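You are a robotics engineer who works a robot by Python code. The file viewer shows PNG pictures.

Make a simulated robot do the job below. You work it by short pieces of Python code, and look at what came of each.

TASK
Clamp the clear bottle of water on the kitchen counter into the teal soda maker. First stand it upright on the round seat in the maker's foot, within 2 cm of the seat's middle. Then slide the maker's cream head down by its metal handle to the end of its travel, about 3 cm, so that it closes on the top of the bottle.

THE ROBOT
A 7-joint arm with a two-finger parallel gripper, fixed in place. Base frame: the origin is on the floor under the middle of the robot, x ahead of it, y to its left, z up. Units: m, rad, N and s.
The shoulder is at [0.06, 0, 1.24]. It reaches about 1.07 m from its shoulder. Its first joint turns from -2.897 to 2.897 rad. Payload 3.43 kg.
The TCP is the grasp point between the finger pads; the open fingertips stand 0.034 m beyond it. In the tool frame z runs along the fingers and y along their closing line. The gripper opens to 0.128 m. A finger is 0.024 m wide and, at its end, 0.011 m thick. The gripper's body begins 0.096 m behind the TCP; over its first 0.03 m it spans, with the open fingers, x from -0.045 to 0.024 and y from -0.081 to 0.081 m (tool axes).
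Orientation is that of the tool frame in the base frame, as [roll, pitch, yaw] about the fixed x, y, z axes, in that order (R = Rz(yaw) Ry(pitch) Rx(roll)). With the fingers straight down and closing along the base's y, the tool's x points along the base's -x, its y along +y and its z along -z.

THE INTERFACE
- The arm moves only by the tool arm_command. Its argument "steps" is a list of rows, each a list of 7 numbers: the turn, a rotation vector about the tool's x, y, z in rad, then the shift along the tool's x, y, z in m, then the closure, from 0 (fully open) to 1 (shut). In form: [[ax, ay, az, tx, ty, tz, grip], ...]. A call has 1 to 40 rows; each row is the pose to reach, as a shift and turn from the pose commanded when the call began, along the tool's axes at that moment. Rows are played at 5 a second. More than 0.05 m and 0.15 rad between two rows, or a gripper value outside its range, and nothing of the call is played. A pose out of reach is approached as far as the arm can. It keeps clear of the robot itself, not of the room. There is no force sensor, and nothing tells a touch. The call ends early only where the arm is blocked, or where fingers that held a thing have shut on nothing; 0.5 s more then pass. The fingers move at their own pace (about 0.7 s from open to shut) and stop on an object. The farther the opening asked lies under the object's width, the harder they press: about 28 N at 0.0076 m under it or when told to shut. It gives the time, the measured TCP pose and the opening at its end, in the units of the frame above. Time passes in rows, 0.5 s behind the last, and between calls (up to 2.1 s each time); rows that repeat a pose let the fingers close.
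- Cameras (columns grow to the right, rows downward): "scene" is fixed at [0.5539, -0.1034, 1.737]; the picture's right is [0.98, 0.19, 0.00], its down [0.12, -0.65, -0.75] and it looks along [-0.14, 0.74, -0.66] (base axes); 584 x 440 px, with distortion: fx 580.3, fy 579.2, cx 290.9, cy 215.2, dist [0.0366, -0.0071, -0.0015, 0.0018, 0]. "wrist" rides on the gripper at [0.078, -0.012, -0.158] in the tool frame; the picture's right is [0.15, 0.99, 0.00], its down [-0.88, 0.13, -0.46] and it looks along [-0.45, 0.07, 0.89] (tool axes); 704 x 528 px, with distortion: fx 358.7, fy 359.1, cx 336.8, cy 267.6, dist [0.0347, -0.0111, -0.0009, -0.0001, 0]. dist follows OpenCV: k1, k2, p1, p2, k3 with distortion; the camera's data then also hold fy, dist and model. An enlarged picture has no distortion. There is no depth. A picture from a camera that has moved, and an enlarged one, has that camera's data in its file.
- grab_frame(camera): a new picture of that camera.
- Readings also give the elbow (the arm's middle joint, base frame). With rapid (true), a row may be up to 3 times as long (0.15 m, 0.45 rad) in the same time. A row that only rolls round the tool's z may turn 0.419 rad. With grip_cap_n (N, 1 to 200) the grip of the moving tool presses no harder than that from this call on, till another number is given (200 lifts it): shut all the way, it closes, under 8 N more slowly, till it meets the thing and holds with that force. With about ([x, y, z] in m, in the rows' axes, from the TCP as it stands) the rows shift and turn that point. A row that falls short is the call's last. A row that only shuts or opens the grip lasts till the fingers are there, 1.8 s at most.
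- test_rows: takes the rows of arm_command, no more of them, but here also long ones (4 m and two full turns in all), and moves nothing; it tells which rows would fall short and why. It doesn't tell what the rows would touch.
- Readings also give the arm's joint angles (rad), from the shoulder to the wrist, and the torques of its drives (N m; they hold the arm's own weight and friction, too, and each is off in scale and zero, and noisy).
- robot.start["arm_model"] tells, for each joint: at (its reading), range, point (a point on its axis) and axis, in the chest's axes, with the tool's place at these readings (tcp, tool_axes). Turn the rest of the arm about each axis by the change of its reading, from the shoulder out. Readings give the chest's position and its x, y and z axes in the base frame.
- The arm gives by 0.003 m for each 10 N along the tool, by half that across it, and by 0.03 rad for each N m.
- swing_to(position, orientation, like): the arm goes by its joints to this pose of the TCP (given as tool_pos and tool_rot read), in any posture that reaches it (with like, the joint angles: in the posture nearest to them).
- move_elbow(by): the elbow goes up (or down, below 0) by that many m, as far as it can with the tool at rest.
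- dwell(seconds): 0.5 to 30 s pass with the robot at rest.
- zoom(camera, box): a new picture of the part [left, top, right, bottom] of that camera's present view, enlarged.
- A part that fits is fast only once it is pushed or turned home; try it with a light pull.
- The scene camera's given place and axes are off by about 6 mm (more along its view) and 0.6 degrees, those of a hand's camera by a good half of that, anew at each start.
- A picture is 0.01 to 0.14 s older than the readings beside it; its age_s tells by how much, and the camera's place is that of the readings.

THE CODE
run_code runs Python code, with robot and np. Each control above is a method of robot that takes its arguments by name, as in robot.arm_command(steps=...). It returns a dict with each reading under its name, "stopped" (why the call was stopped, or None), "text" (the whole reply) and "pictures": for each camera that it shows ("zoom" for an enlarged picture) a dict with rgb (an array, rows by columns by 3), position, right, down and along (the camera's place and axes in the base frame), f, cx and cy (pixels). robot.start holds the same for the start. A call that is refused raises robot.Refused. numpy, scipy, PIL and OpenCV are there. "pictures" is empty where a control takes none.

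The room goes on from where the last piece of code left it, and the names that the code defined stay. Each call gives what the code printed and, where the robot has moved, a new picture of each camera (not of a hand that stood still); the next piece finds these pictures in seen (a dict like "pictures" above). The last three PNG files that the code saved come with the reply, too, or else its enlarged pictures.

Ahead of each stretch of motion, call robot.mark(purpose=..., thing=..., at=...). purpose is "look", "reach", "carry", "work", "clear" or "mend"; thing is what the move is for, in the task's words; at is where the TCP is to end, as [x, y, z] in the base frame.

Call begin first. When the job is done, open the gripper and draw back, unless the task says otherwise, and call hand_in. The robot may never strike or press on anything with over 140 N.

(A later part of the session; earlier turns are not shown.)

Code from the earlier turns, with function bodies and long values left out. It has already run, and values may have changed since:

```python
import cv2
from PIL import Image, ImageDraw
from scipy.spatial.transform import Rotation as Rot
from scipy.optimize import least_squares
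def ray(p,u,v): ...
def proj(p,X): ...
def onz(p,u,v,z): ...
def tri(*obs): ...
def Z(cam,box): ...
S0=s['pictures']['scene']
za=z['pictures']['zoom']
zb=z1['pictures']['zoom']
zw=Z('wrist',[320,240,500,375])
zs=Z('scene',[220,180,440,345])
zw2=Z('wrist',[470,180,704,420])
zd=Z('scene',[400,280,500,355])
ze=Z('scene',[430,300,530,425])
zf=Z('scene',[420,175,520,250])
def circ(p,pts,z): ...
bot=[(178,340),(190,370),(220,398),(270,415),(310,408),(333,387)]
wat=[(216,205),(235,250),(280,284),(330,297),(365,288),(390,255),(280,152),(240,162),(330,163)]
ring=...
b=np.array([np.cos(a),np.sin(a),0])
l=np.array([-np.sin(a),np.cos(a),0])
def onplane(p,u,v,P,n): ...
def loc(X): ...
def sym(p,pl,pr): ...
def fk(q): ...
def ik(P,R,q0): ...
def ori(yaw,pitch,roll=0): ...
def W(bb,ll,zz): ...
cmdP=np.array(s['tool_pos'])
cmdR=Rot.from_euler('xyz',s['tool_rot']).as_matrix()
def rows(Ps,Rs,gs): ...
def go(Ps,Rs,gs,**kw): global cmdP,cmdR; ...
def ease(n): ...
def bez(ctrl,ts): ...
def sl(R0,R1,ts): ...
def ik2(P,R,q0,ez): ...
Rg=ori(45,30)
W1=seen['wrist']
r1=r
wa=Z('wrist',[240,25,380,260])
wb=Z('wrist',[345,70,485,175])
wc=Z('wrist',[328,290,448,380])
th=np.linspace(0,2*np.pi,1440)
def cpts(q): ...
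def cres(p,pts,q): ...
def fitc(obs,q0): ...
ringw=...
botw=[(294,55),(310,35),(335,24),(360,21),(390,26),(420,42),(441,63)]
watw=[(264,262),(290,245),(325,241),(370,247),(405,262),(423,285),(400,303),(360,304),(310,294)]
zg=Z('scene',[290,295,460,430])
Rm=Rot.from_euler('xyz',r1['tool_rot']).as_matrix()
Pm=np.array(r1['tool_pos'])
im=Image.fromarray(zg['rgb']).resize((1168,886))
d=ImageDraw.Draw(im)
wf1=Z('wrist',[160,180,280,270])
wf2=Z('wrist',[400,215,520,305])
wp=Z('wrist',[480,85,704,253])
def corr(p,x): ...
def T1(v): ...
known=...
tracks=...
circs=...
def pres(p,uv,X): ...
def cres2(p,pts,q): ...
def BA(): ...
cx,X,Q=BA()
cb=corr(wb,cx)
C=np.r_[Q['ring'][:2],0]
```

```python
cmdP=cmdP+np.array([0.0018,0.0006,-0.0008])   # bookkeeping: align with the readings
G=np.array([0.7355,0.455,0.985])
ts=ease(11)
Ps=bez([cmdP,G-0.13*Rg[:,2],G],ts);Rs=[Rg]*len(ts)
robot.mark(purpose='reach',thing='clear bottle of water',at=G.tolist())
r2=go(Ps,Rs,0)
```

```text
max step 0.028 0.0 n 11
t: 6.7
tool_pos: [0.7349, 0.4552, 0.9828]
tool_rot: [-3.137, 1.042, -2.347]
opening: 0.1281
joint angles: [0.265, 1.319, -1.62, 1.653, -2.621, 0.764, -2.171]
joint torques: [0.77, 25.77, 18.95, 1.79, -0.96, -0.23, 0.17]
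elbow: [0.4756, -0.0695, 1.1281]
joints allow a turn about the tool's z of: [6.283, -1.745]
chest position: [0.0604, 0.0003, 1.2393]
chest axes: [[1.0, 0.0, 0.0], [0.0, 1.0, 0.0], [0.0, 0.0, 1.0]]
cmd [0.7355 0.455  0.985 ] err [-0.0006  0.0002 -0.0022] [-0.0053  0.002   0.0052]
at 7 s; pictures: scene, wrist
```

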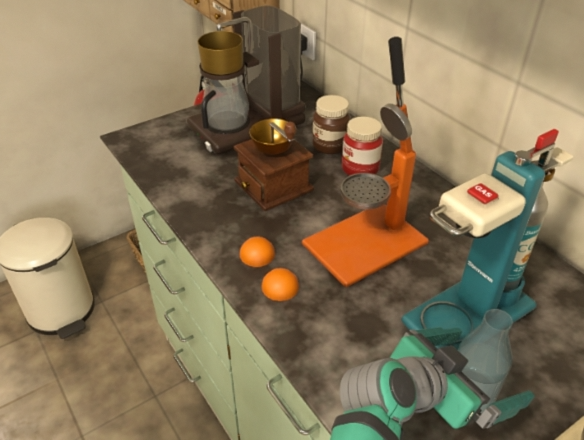

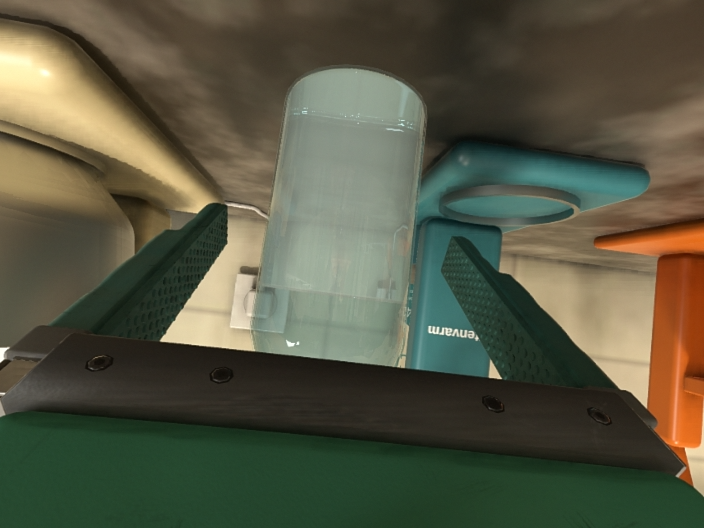

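```python
W2=seen['wrist']
def overlay(p,qs,name,pts=()):
    im=Image.fromarray(p['rgb']);d=ImageDraw.Draw(im);pc=corr(p,cx)
    for q in qs:
        for u,v in proj(pc,cpts(q)[::24]): d.ellipse([u-1,v-1,u+1,v+1],fill='red')
    for P in pts:
        u,v=proj(pc,P)[0]; d.ellipse([u-2,v-2,u+2,v+2],fill='blue')
    im.save(name)
w2a=Z('wrist',[240,50,450,370]);w2b=Z('wrist',[415,125,660,260])
overlay(w2a,[Q['bot'],Q['wat']],'a.png',[r2['tool_pos']]);overlay(w2b,[Q['ring'],[*Q['ring'][:2],0.9255,0.0445]],'b.png')
```

```text
at 7 s; pictures: a.png, b.png
```

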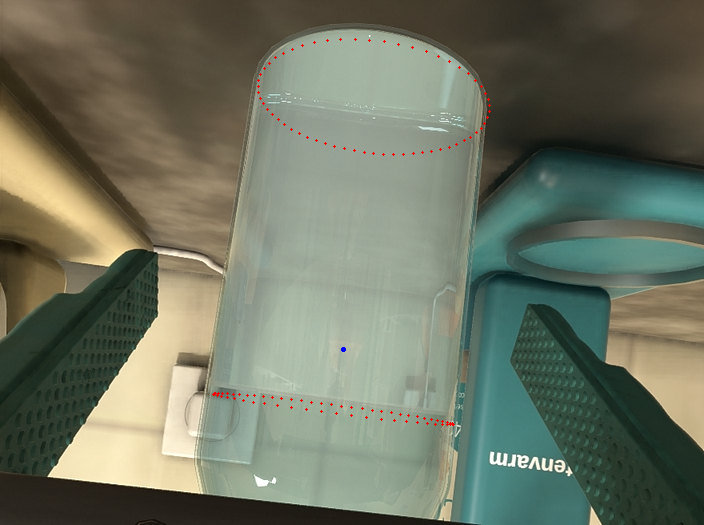

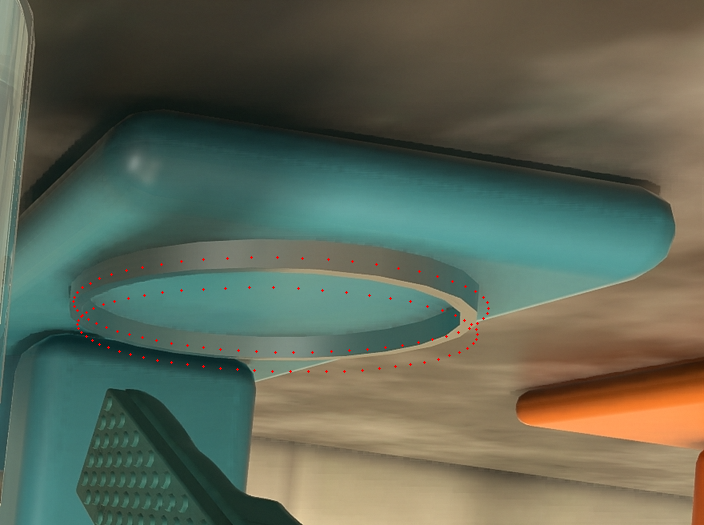

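```python
ring2=[(78,306),(110,286),(170,273),(240,268),(320,272),(390,284),(440,298),(468,318),(440,341),(380,353),(300,358),(220,354),(140,341)]
bot2=[(259,58),(280,38),(315,26),(355,23),(400,28),(440,42),(470,62),(484,82)]
circs['ring'][0].append((w2b,ring2));circs['bot'][0].append((w2a,bot2))
circs['ringfoot']=([(wb,[(200,189),(265,173),(330,169),(400,177),(460,197),(160,225),(505,235)]),(w2b,[(85,270),(130,252),(190,242),(260,239),(330,245),(400,257),(460,278)]),(zd,[(140,297),(180,338),(230,366),(290,378)])],[0.697,0.582,0.922,0.0445])
cx,X,Q=BA()
overlay(w2a,[Q['bot'],Q['wat']],'a.png',[r2['tool_pos']]);overlay(w2b,[Q['ring'],Q['ringfoot']],'b.png')
# bottle silhouette -> direction and half angle
p=corr(w2a,cx)
for A,B in (((243,150),(482,170)),((222,290),(467,320)),((208,390),(458,415))):
    o,ra=ray(p,*A);o,rb=ray(p,*B);aa=np.arctan2(ra[1],ra[0]);ab=np.arctan2(rb[1],rb[0]);m=(aa+ab)/2
    for R_ in (0.0355,0.0365):print(R_,o[:2]+R_/np.sin(abs(aa-ab)/2)*np.array([np.cos(m),np.sin(m)]))
```

```text
cost 20.555686083968123 174 cams [ 0.001  -0.0053  0.0045 -0.0056 -0.0043 -0.004  -0.0023  0.0011 -0.0028
  0.0052  0.0053  0.002 ]
A [0.4128 0.7579 0.9038]
B [0.515  0.6579 0.9048]
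Cc [0.6644 0.8016 0.9103]
or1 [0.3265 0.7118 0.9001]
or2 [0.3905 0.6338 0.9003]
knob [0.2553 0.883  0.9335]
top [0.737  0.4565 1.1004]
hm [0.6459 0.5317 1.1922]
text [0.735  0.6207 1.0208]
collar [0.6983 0.5859 1.1504]
ring [0.6985 0.5859 0.9261 0.0433]
bot [0.7374 0.4564 0.9023 0.0354]
wat [0.7372 0.4565 0.998  0.0358]
ringfoot [0.6984 0.5838 0.9206 0.0434]
0.0355 [0.7335 0.4514]
0.0365 [0.7367 0.4552]
0.0355 [0.7319 0.4498]
0.0365 [0.7351 0.4535]
0.0355 [0.7309 0.4491]
0.0365 [0.7341 0.4528]
at 7 s; pictures: a.png, b.png
```

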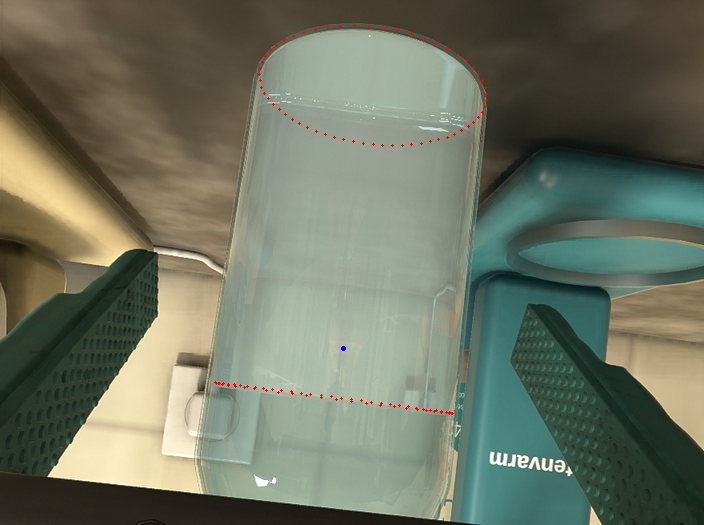

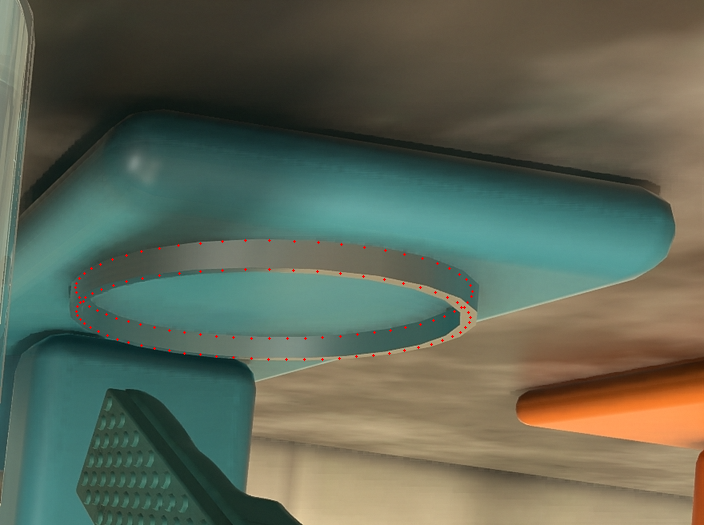

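```python
C=np.array([0.6984,0.5853,0])
r3=go([cmdP],[Rg],1.0)
```

```text
max step 0.0 0.0 n 1
t: 7.9
tool_pos: [0.7352, 0.4548, 0.9828]
tool_rot: [3.137, 1.045, -2.354]
opening: 0.0744
joint angles: [0.267, 1.318, -1.618, 1.653, -2.621, 0.761, -2.171]
joint torques: [-0.65, 25.66, 18.29, 2.11, -0.65, -0.43, 0.14]
elbow: [0.4762, -0.0712, 1.1306]
joints allow a turn about the tool's z of: [6.283, -1.745]
chest position: [0.0604, 0.0003, 1.2393]
chest axes: [[1.0, 0.0, 0.0], [0.0, 1.0, 0.0], [0.0, 0.0, 1.0]]
cmd [0.7355 0.455  0.985 ] err [-0.0003 -0.0002 -0.0022] [0.0001 0.0032 0.0062]
at 8 s; pictures: scene, wrist
```

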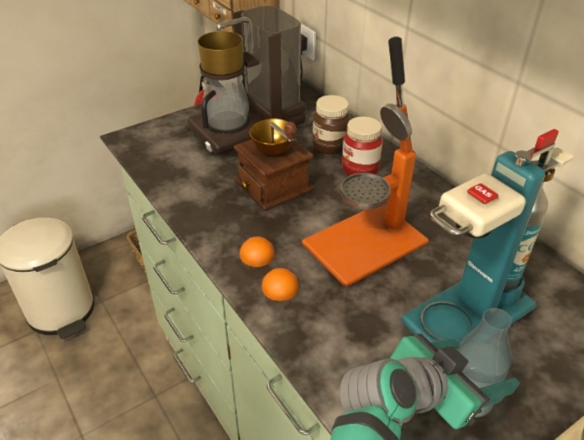

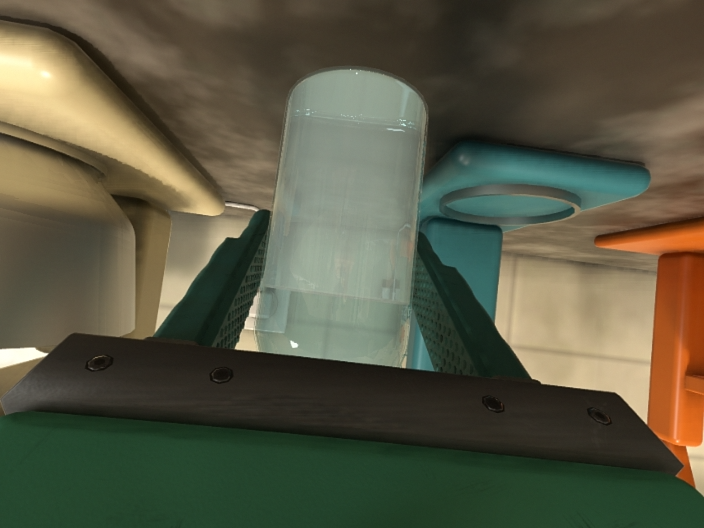

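```python
Tg=C-0.003*b+np.array([0,0,0.985+0.039])
n=17
t=np.arange(1,n+1)
sm=lambda x:(lambda y:3*y**2-2*y**3)(np.clip(x,0,1))
Ps=np.array([np.r_[cmdP[:2]+(Tg[:2]-cmdP[:2])*sm((k-3.5)/(n-3.5)),cmdP[2]+0.039*sm(k/5)] for k in t])
Rs=[Rg]*n
print(robot.test_rows(steps=rows(Ps,Rs,1))['text'])
robot.mark(purpose='carry',thing='clear bottle of water',at=[float(Tg[0]),float(Tg[1]),1.003])
r4=go(Ps,Rs,1.0)
```

```text
max step 0.0148 0.0 n 17
every row is in reach
max step 0.0148 0.0 n 17
t: 11.6
tool_pos: [0.6944, 0.583, 1.0232]
tool_rot: [-3.139, 1.045, -2.349]
opening: 0.0744
joint angles: [-0.014, 1.368, -1.548, 1.52, -2.628, 0.887, -2.084]
joint torques: [0.27, 30.64, 21.12, 2.06, -1.71, -0.75, 0.18]
elbow: [0.4839, 0.0435, 1.1526]
joints allow a turn about the tool's z of: [5.76, -2.094]
chest position: [0.0604, 0.0005, 1.2393]
chest axes: [[1.0, 0.0, 0.0], [0.0, 1.0, -0.0001], [0.0, 0.0001, 1.0]]
cmd [0.6963 0.5832 1.024 ] err [-0.0019 -0.0002 -0.0008] [-0.0025  0.0006  0.005 ]
at 12 s; pictures: scene, wrist
```

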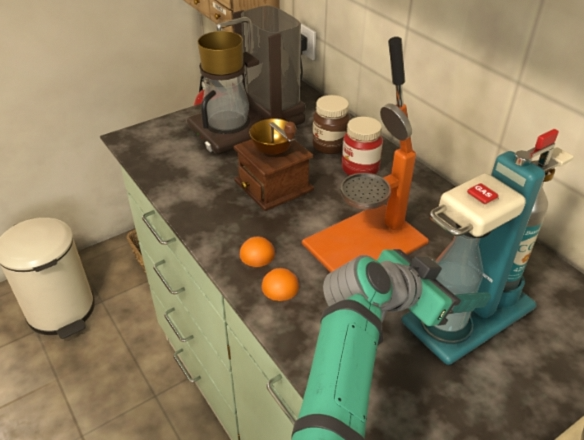

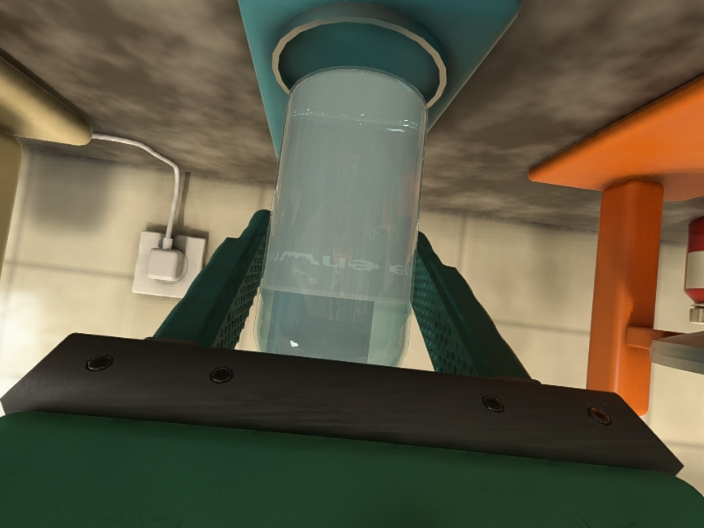

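```python
w4=Z('wrist',[255,0,465,150]);s4=Z('scene',[400,270,510,365])
overlay(w4,[[*C[:2],0.926,0.0433],[*(np.array(r4['tool_pos'])+0.003*b)[:2],0.9413,0.036]],'a.png')
Image.fromarray(s4['rgb']).save('b.png')
```

```text
at 12 s; pictures: a.png, b.png
```

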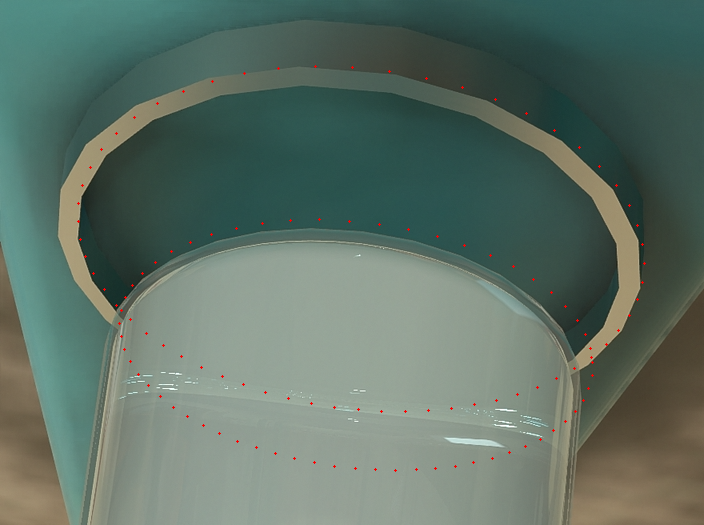

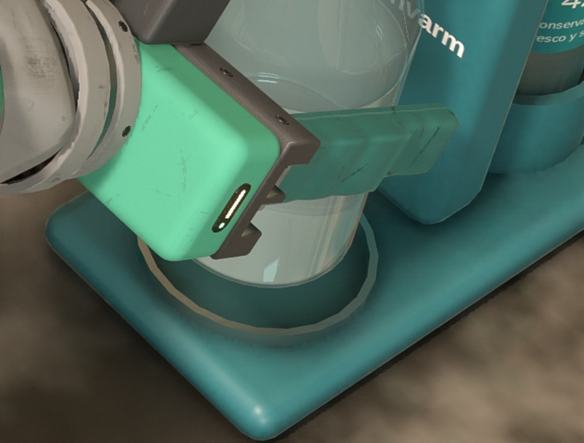

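```python
Td=cmdP+np.array([0.001,0,-0.0215])
ts=ease(6)
r5=go(bez([cmdP,Td],ts),[Rg]*6,1.0)
w5=Z('wrist',[255,20,465,170]);s5=Z('scene',[400,270,510,365])
```

```text
max step 0.0046 0.0 n 6
t: 13.1
tool_pos: [0.6974, 0.5841, 1.0034]
tool_rot: [3.136, 1.047, -2.355]
opening: 0.0744
joint angles: [-0.014, 1.326, -1.546, 1.503, -2.663, 0.869, -2.093]
joint torques: [0.75, 30.05, 19.49, 2.25, -1.28, -0.47, 0.14]
elbow: [0.4827, 0.048, 1.1359]
joints allow a turn about the tool's z of: [5.76, -2.094]
chest position: [0.0604, 0.0004, 1.2393]
chest axes: [[1.0, 0.0, 0.0], [0.0, 1.0, -0.0001], [0.0, 0.0001, 1.0]]
cmd [0.6973 0.5832 1.0025] err [0.0001 0.0009 0.0009] [0.0018 0.0021 0.006 ]
at 13 s; pictures: scene, wrist, 042_zoom.png, 043_zoom.png
```

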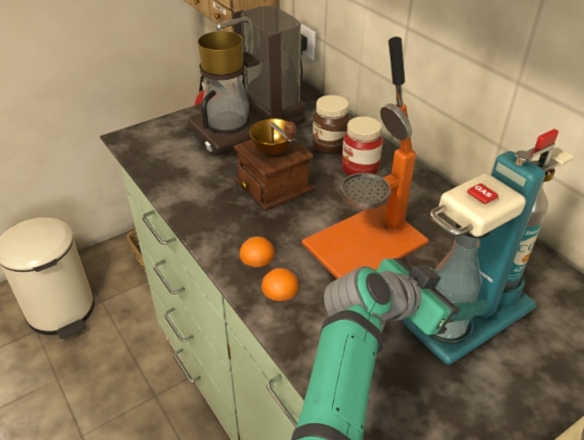

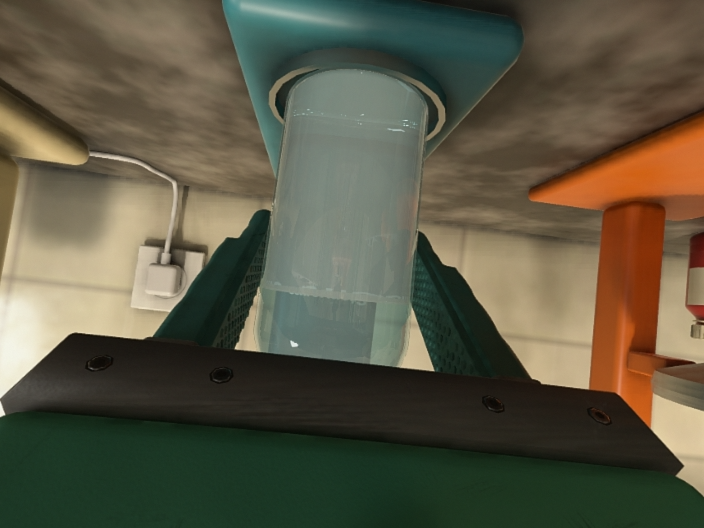

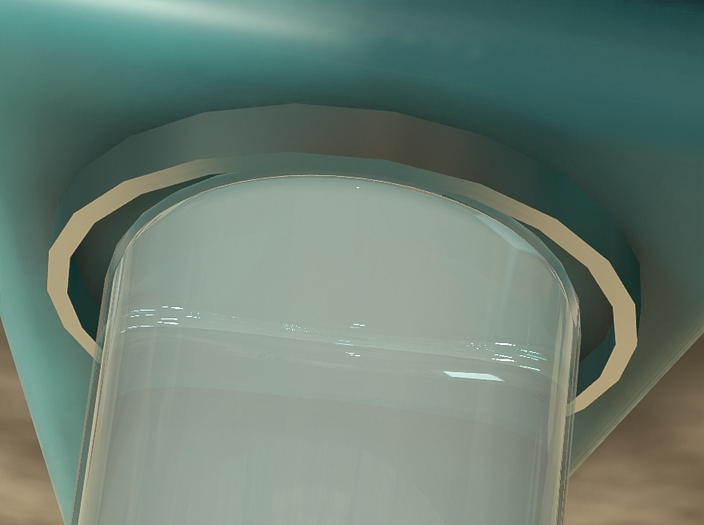

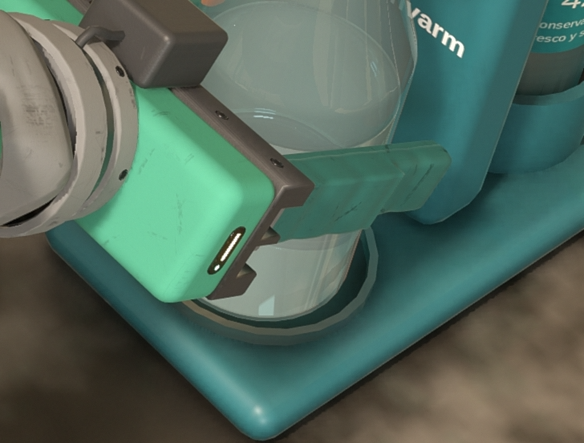

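```python
s5b=Z('scene',[415,300,485,352])
im=Image.fromarray(s5b['rgb']).resize((1168,886),Image.BICUBIC);im.save('b.png')
print(s5b['f'],s5b['rgb'].shape)
```

```text
4881.6 (443, 584, 3)
at 13 s; pictures: b.png
```

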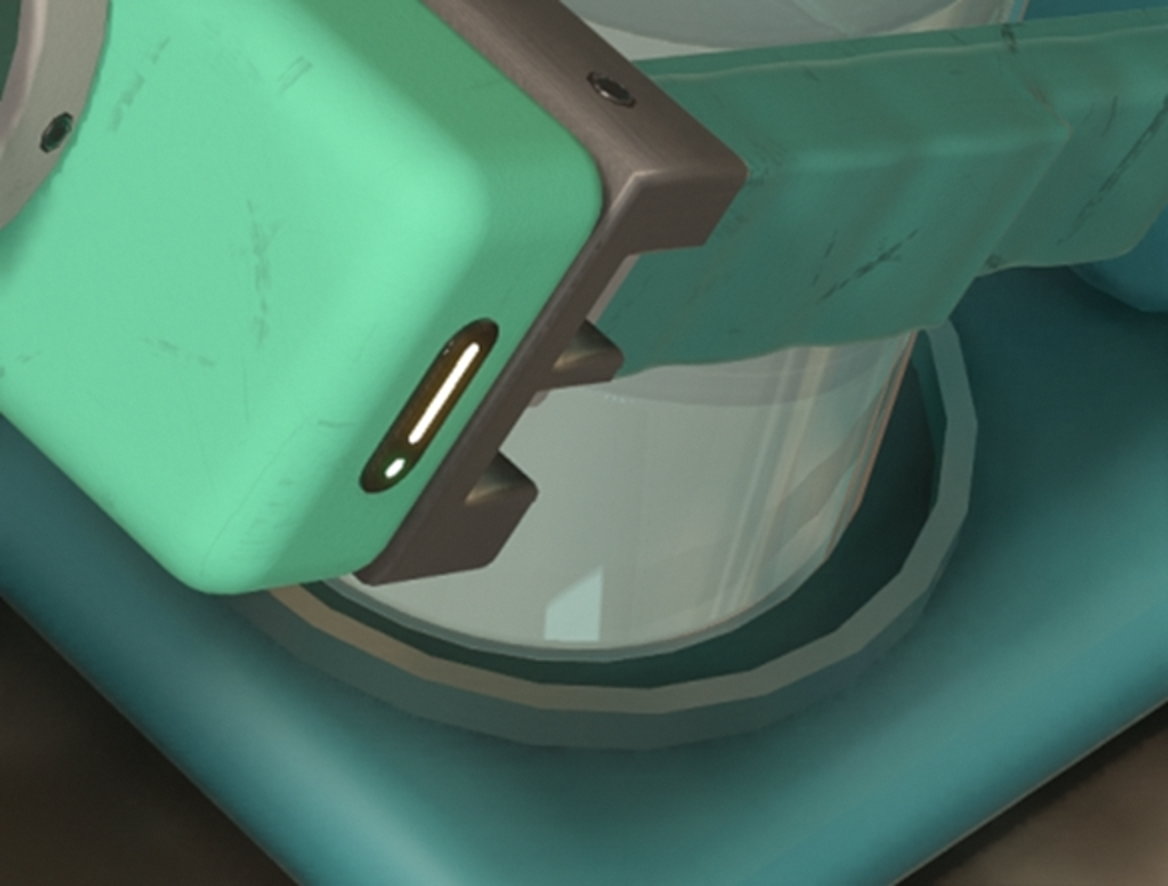

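```python
def fit2(obs,q0,rfix=None):
    def f(q):
        return np.r_[np.concatenate([cres2(corr(p,cx),pts,q) for p,pts in obs]),0 if rfix is None else 10*(q[3]-rfix)]
    r=least_squares(f,q0,x_scale=0.01);return r.x,np.abs(r.fun).max().round(4)
h=lambda L:[(u/2,v/2) for u,v in L]
bs=h([(330,585),(400,627),(480,653),(580,662),(660,656),(740,630),(800,590),(840,543)])
bw=[(122,238),(160,205),(220,177),(270,167),(320,163),(400,169),(470,190),(530,230),(565,272)]
rs=h([(285,595),(330,625),(420,668),(530,695),(650,701),(755,685),(845,645),(912,587),(952,510),(962,430),(945,350)])
rw=[(58,255),(78,217),(130,186),(205,167),(300,160),(400,166),(490,190),(565,226),(610,272),(626,320),(608,368),(64,312)]
fs=h([(300,672),(400,715),(510,743),(630,750),(740,732),(830,695)])
fw=[(80,168),(135,134),(210,111),(300,103),(400,111),(495,137),(572,177),(620,222)]
print('bottle',fit2([(s5b,bs),(w5,bw)],[0.698,0.585,0.92,0.036]))
print('ring',fit2([(s5b,rs),(w5,rw)],[0.698,0.585,0.926,0.043]))
print('foot',fit2([(s5b,fs),(w5,fw)],[0.698,0.585,0.92,0.0445]))
for nm,o,rr in (('bottle',[(s5b,bs),(w5,bw)],0.0355),('ring',[(s5b,rs),(w5,rw)],0.0433),('foot',[(s5b,fs),(w5,fw)],0.0448)): print(nm,fit2(o,[0.698,0.585,0.92,0.04],rr))
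print('on counter',fit2([(ze,bot),(w2a,bot2)],[0.737,0.456,0.9,0.036],0.0355))
```

```text
bottle (array([0.6968, 0.5837, 0.9246, 0.0355]), np.float64(0.0012))
ring (array([0.6983, 0.5848, 0.9272, 0.0432]), np.float64(0.0009))
foot (array([0.696 , 0.5827, 0.9255, 0.0461]), np.float64(0.0009))
bottle (array([0.6967, 0.5837, 0.9247, 0.0355]), np.float64(0.0012))
ring (array([0.6983, 0.5849, 0.9273, 0.0433]), np.float64(0.0009))
foot (array([0.6962, 0.5821, 0.9245, 0.0448]), np.float64(0.0009))
on counter (array([0.7379, 0.4572, 0.9011, 0.0355]), np.float64(0.0014))
at 13 s; pictures: none, as the robot has not moved
```

```python
P0=cmdP+np.array([0,0,-0.0015])
Pb=W(-0.105,0,1.05)
ts=ease(6)
Ps=np.vstack([P0,P0,P0,bez([P0,W(-0.06,0,1.015),Pb],ts)]);gs=[1,0.42,0.1]+[0.1]*6
robot.mark(purpose='clear',thing='clear bottle of water',at=Pb.tolist())
r6=go(Ps,[Rg]*len(Ps),gs)
w6=Z('wrist',[260,30,460,200]);s6=Z('scene',[400,220,520,365])
```

```text
max step 0.0246 0.0 n 9
t: 15.6
tool_pos: [0.6221, 0.511, 1.048]
tool_rot: [-3.136, 1.045, -2.347]
opening: 0.1147
joint angles: [0.162, 1.358, -1.55, 1.888, -2.67, 1.079, -2.014]
joint torques: [0.77, 24.77, 18.35, 0.85, -1.03, -0.06, 0.14]
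elbow: [0.4852, -0.0291, 1.1489]
joints allow a turn about the tool's z of: [5.585, -1.92]
chest position: [0.0603, 0.0004, 1.2393]
chest axes: [[1.0, 0.0, 0.0001], [0.0, 1.0, -0.0001], [-0.0001, 0.0001, 1.0]]
cmd [0.6242 0.5111 1.05  ] err [-0.0021 -0.0001 -0.002 ] [-0.0035 -0.0004  0.0044]
at 16 s; pictures: scene, wrist, 047_zoom.png, 048_zoom.png
```

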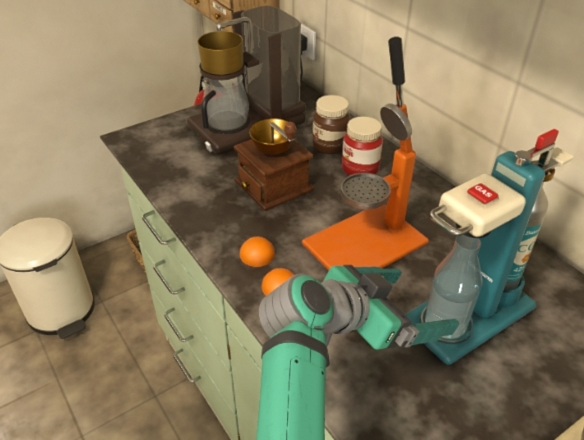

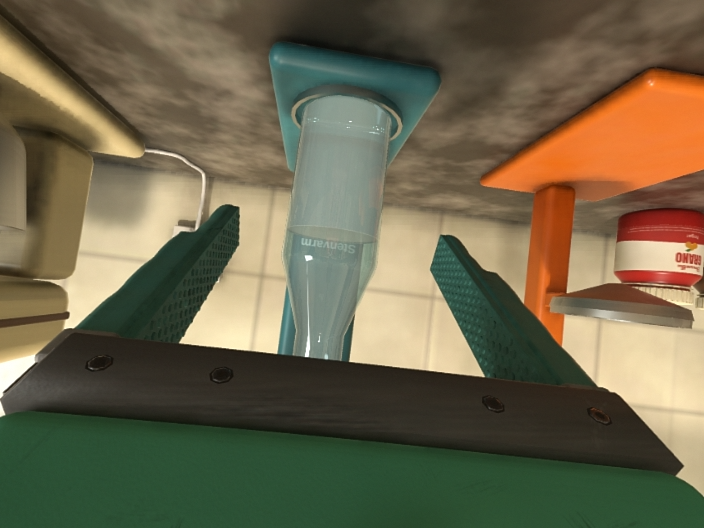

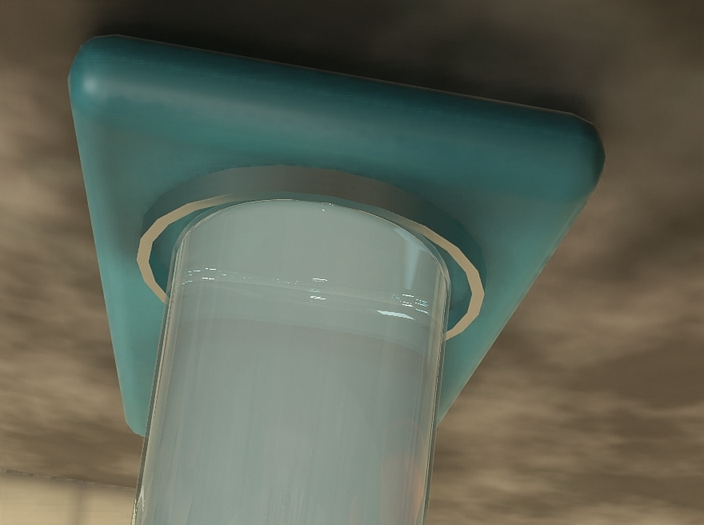

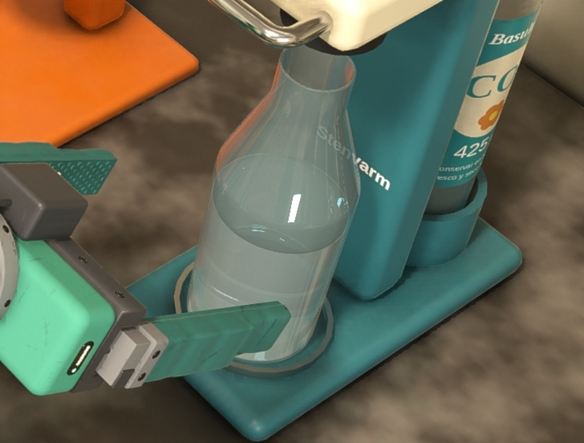

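```python
Rh=ori(45,20,90)
bar=W(-0.075,0,1.192)
Gh=bar-0.021*Rh[:,2]
Ph=Gh-0.04*Rh[:,2]
n=15;ts=ease(n)
Ps=bez([cmdP,W(-0.16,0,1.10),W(-0.16,0,1.21),Ph],ts);Rs=sl(cmdR,Rh,ts)
gs=0.1+(0.72-0.1)*np.clip(np.arange(1,n+1)/8,0,1)
md=9
for P,R,g in zip(Ps,Rs,gs):
    for sy in(1,-1):
        for x in(-.012,.012):
            q=loc(P+R@[x,sy*(0.064*(1-g)+0.011),0.034]);md=min(md,-0.08-q[0])
print('least gap in front of the handle plane',md)
t=robot.test_rows(steps=rows(list(Ps)+[Gh,Gh-[0,0,0.04]],list(Rs)+[Rh,Rh],0))['text'];print(t)
if 'every row' in t and md>0:
    robot.mark(purpose='reach',thing='metal handle of the cream head',at=Gh.tolist())
    r7=go(Ps,Rs,gs)
```

```text
least gap in front of the handle plane -0.0067463273428891996
max step 0.04 0.139 n 17
every row is in reach
at 16 s; pictures: scene, wrist
```

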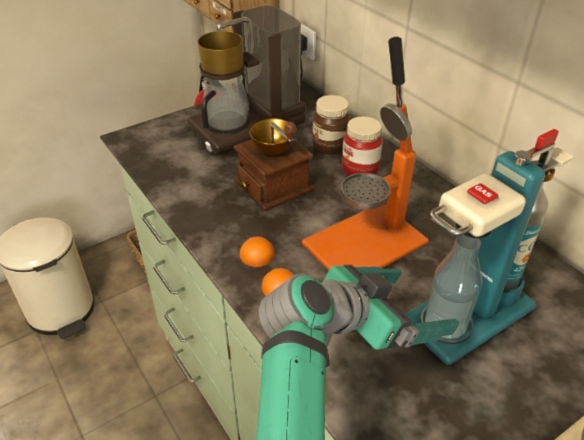

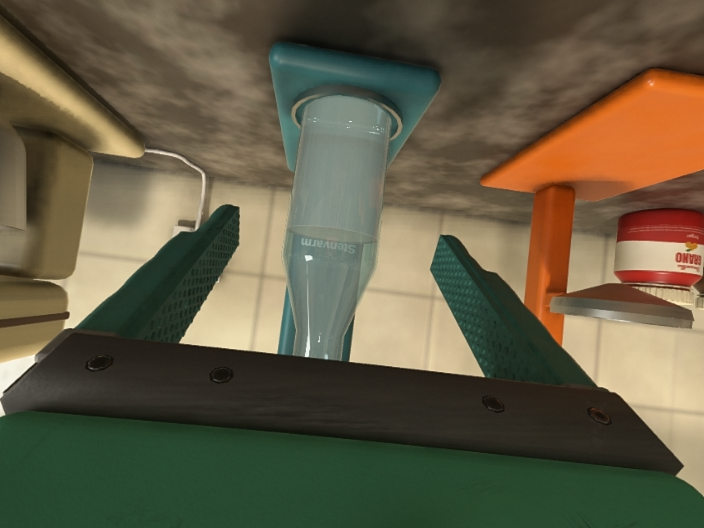

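```python
ds=[]
for P,R,g in zip(Ps,Rs,gs):
    ds.append(min(np.hypot(*(loc(P+R@[x,sy*(0.064*(1-g)+y),zz])[[0,2]]-[-0.075,1.192]))-0.005 for sy in(1,-1) for x in(-.012,.012) for y in (0,0.011) for zz in (0.034,0,-0.04)))
print(np.round(ds,3))
if min(ds)>0.015:
    robot.mark(purpose='reach',thing='metal handle of the cream head',at=Gh.tolist())
    r7=go(Ps,Rs,gs)
    w7=Z('wrist',[230,130,450,295]);s7=Z('scene',[380,165,520,270])
```

```text
[0.116 0.11  0.1   0.087 0.075 0.058 0.044 0.034 0.027 0.028 0.029 0.029
 0.029 0.028 0.027]
max step 0.0189 0.139 n 15
t: 19.0
tool_pos: [0.6043, 0.4915, 1.2116]
tool_rot: [1.919, 0.001, 2.358]
opening: 0.0356
joint angles: [0.002, 1.045, -0.937, 2.037, -2.763, 1.405, -0.922]
joint torques: [0.54, 23.76, 14.15, 2.81, -0.96, -0.68, 0.19]
elbow: [0.4498, 0.0306, 1.041]
joints allow a turn about the tool's z of: [4.189, -3.142]
chest position: [0.0603, 0.0004, 1.2393]
chest axes: [[1.0, 0.0, 0.0001], [0.0, 1.0, -0.0001], [-0.0001, 0.0001, 1.0]]
cmd [0.6048 0.4917 1.2129] err [-0.0005 -0.0002 -0.0013] [-0.0001 -0.0013  0.0018]
at 19 s; pictures: scene, wrist, 053_zoom.png, 054_zoom.png
```

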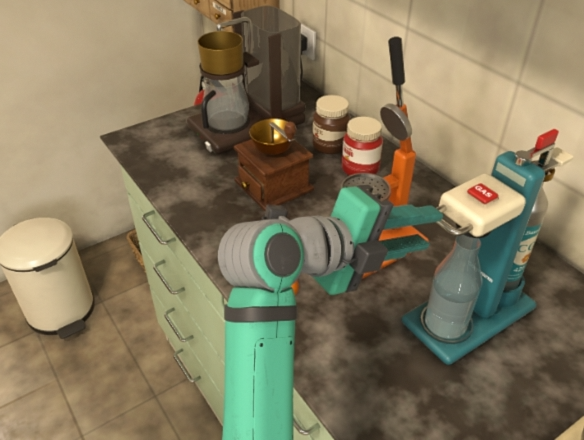

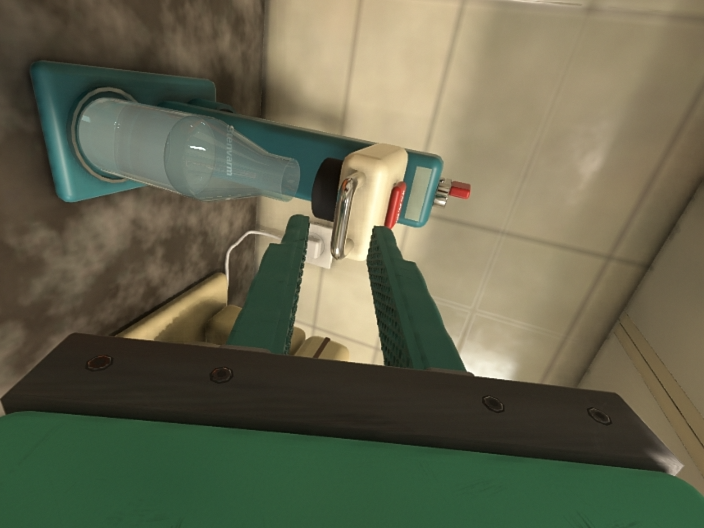

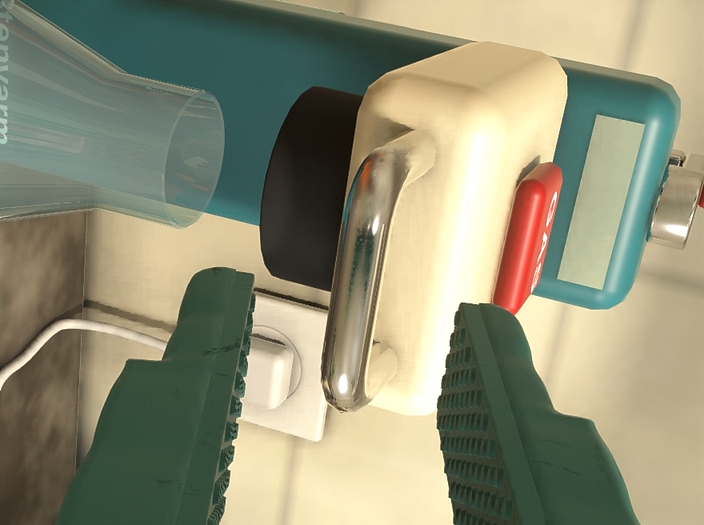

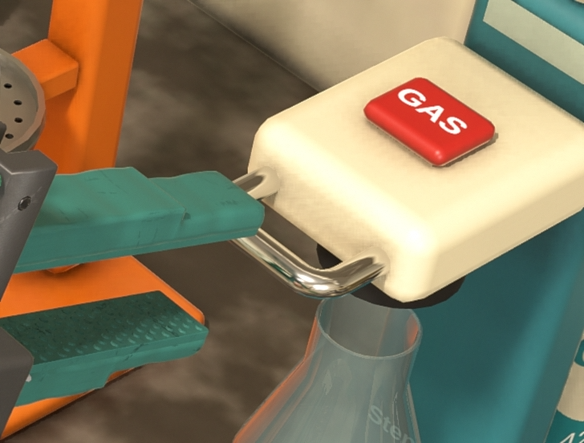

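```python
c7=corr(w7,cx);cf=corr(zf,cx);cc=corr(wc,cx)
for nm,o in dict(mid=[(c7,356,292),(cf,128,293),(cc,412,379)],rootL=[(c7,420,150),(cf,143,193),(cc,515,360)],rootR=[(c7,383,362),(cf,290,310),(cc,250,333)]).items():
    Xx,e=tri(*o);print(nm,loc(Xx),e)
cs=corr(s7,cx);R7=Rot.from_euler('xyz',r7['tool_rot']).as_matrix()
print(proj(cs,[np.array(r7['tool_pos'])+R7@[x,y,0.034] for x,y in((0.012,-0.0178),(-0.012,-0.0178),(-0.012,0.0178))]))
mouth=[(205,90),(220,110),(223,150),(210,198),(185,227),(167,210),(165,165),(180,115)]
print('mouth',fit2([(w7,mouth),(s7,[(316,320),(330,342),(360,356),(390,358),(412,347),(421,330)])],[0.698,0.585,1.12,0.019]))
overlay(w7,[[*C[:2],1.15,0.026]],'a.png',[W(-0.075,x,1.192) for x in(-0.02,0,0.02)])
```

```text
mid [-0.0749 -0.0007  1.1922] [0.0001, 0.0011, 0.0012]
rootL [-0.0454  0.0247  1.1919] [0.0012, 0.0002, 0.0011]
rootR [-0.0475 -0.0252  1.1924] [0.0013, 0.0003, 0.0011]
[[159.0987 288.1052]
 [210.4647 329.8919]
 [254.8108 239.368 ]]
mouth (array([0.6956, 0.5816, 1.1213, 0.0181]), np.float64(0.0007))
at 19 s; pictures: a.png
```

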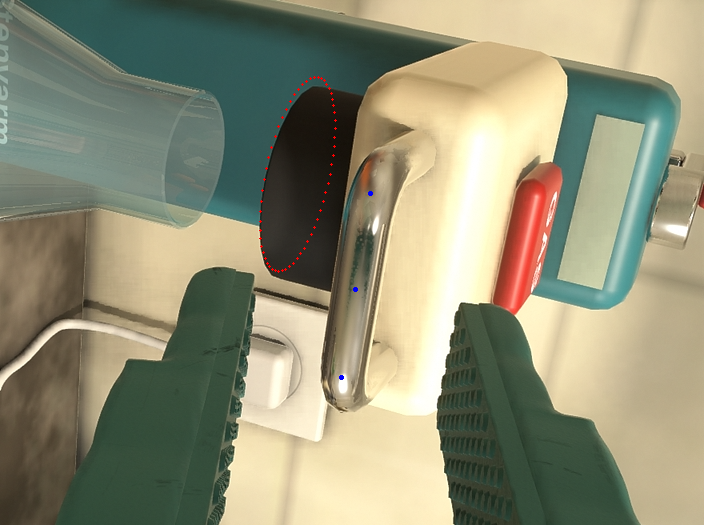

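```python
Gh=W(-0.075,-0.0007,1.193)-0.021*Rh[:,2]
Ps=np.vstack([bez([cmdP,Gh],ease(5)),Gh])
robot.mark(purpose='reach',thing='metal handle of the cream head',at=Gh.tolist())
r8=go(Ps,[Rh]*6,[0.72]*5+[1.0])
w8=Z('wrist',[230,110,450,275]);s8=Z('scene',[410,145,560,270])
```

```text
max step 0.0104 0.0 n 6
t: 20.8
tool_pos: [0.631, 0.5179, 1.199]
tool_rot: [1.917, 0.002, 2.358]
opening: 0.0095
joint angles: [-0.031, 1.058, -0.948, 1.922, -2.779, 1.318, -0.937]
joint torques: [0.46, 25.67, 14.5, 3.69, -0.76, -0.65, 0.31]
elbow: [0.4499, 0.0434, 1.0482]
joints allow a turn about the tool's z of: [4.189, -3.142]
chest position: [0.0604, 0.0004, 1.2393]
chest axes: [[1.0, 0.0, 0.0], [0.0, 1.0, -0.0001], [0.0, 0.0001, 1.0]]
cmd [0.6319 0.5178 1.2002] err [-0.0009  0.0001 -0.0012] [ 0.0006 -0.0034  0.0018]
at 21 s; pictures: scene, wrist, 057_zoom.png, 058_zoom.png
```

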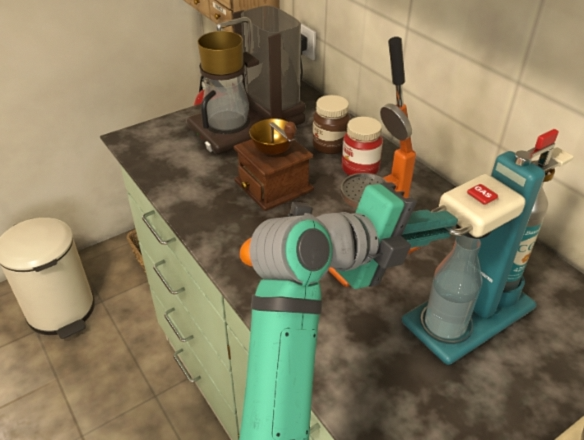

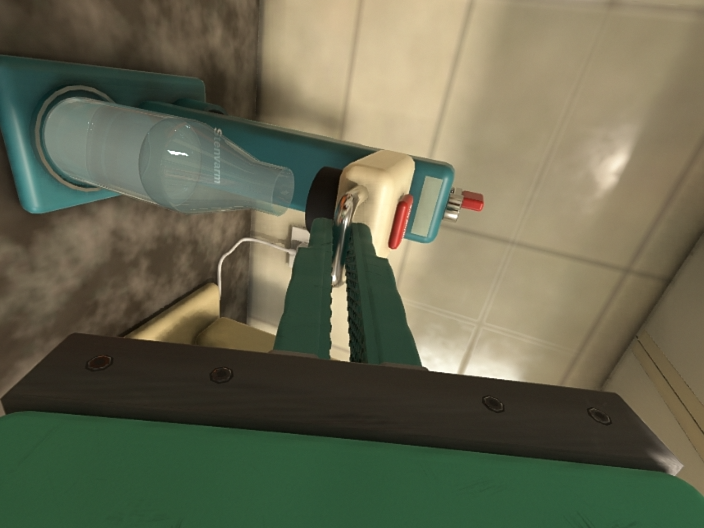

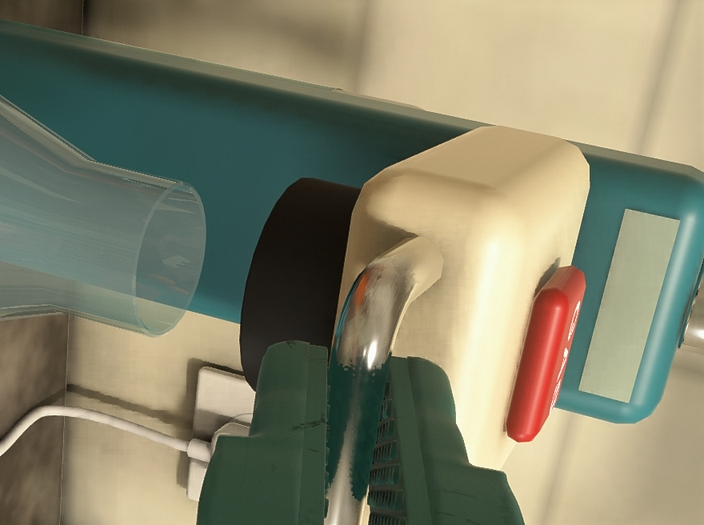

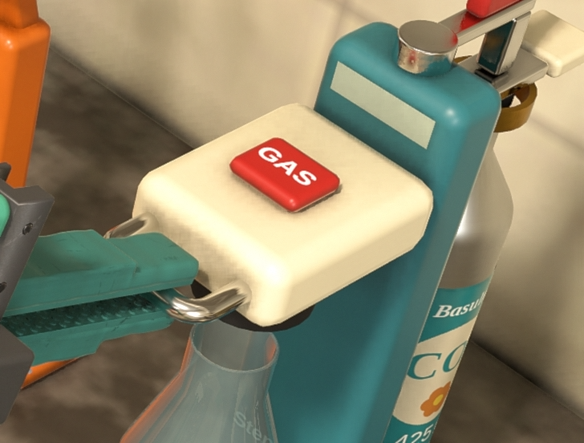

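```python
Pd=cmdP-np.array([0,0,0.034])
robot.mark(purpose='work',thing='metal handle of the cream head',at=Pd.tolist())
r9=go(bez([cmdP,Pd],ease(9)),[Rh]*9,1.0)
w9=Z('wrist',[230,110,450,275]);s9=Z('scene',[410,145,560,270])
def headshift(p):
    def cen(p):
        a=p['rgb'].astype(int);m=(a[...,0]>1.9*a[...,1])&(a[...,0]>1.9*a[...,2])&(a[...,0]>90);m[:110]=0;m[:,:190]=0;m[300:]=0;m[:,380:]=0
        n_,lab,st,ce=cv2.connectedComponentsWithStats(m.astype(np.uint8));i=1+np.argmax(st[1:,4])
        hull=cv2.convexHull(np.argwhere(lab==i)[:,::-1].astype(np.int32));M=cv2.moments(hull);return M['m10']/M['m00'],M['m01']/M['m00']
    A=onplane(corr(s8,cx),*cen(s8),C,l);o,r=ray(corr(p,cx),*cen(p));n_=np.r_[r[:2],0];n_/=np.linalg.norm(n_)
    return onplane(corr(p,cx),*cen(p),A,n_)-A
print('head moved',headshift(s9))
```

```text
max step 0.005 0.0 n 9
t: 22.7
tool_pos: [0.6321, 0.5193, 1.1684]
tool_rot: [1.912, 0.007, 2.36]
opening: 0.0095
joint angles: [-0.019, 0.998, -0.972, 1.925, -2.826, 1.274, -0.949]
joint torques: [0.69, 20.25, 10.46, 1.73, 0.43, 1.13, 0.39]
elbow: [0.4358, 0.0424, 1.0247]
joints allow a turn about the tool's z of: [4.014, -3.316]
chest position: [0.0602, 0.0003, 1.2393]
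chest axes: [[1.0, 0.0, 0.0002], [0.0, 1.0, 0.0], [-0.0002, 0.0, 1.0]]
cmd [0.6319 0.5178 1.1662] err [0.0002 0.0015 0.0022] [ 0.0006 -0.0105  0.0038]
head moved [ 0.0002 -0.     -0.0285]
at 23 s; pictures: scene, wrist, 061_zoom.png, 062_zoom.png
```

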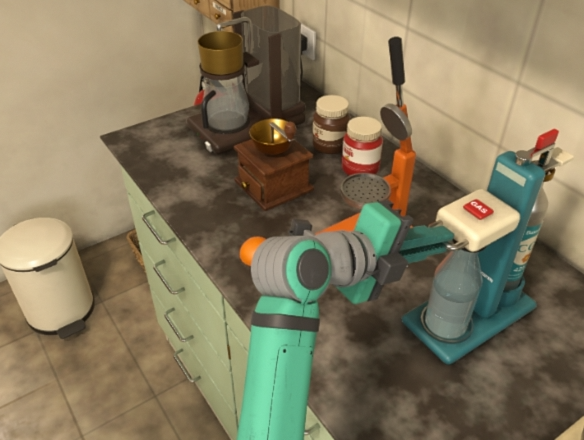

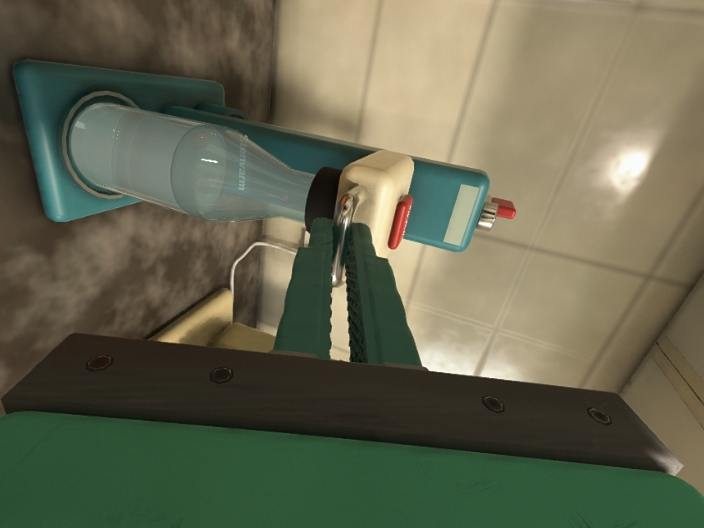

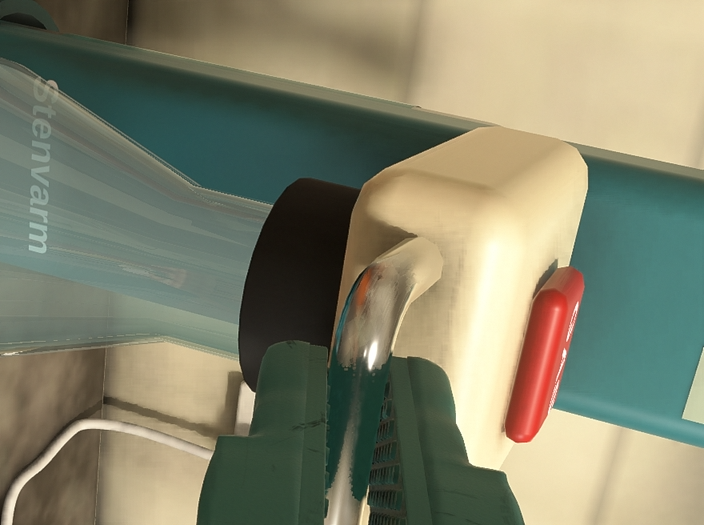

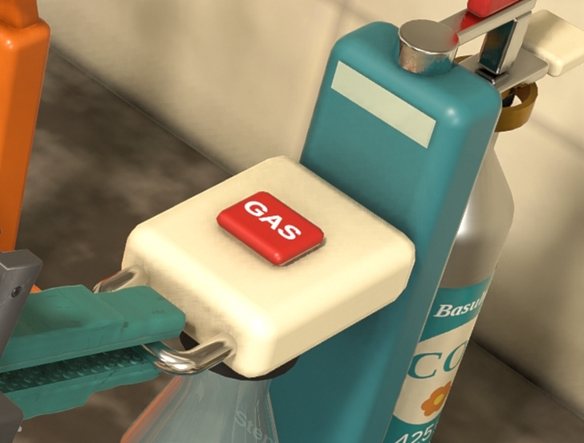

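```python
Pd=cmdP-np.array([0,0,0.005])
robot.mark(purpose='work',thing='metal handle of the cream head',at=Pd.tolist())
r10=go(bez([cmdP,Pd],ease(3)),[Rh]*3,1.0)
w10=Z('wrist',[230,110,450,275]);s10=Z('scene',[410,145,560,270])
print('head moved',headshift(s10))
```

```text
max step 0.0021 0.0 n 3
t: 23.5
tool_pos: [0.632, 0.5192, 1.168]
tool_rot: [1.894, 0.007, 2.362]
opening: 0.0095
joint angles: [-0.014, 0.99, -0.976, 1.93, -2.84, 1.258, -0.949]
joint torques: [1.54, 13.48, 5.46, -0.28, 2.21, 3.5, 0.37]
elbow: [0.4371, 0.0381, 1.0185]
joints allow a turn about the tool's z of: [4.014, -3.316]
chest position: [0.0602, 0.0002, 1.2394]
chest axes: [[1.0, 0.0, 0.0003], [0.0, 1.0, 0.0], [-0.0003, 0.0, 1.0]]
cmd [0.6319 0.5178 1.1612] err [0.0001 0.0014 0.0068] [ 0.0134 -0.0232  0.0059]
head moved [ 0.0002 -0.     -0.0285]
at 24 s; pictures: scene, wrist, 065_zoom.png, 066_zoom.png
```

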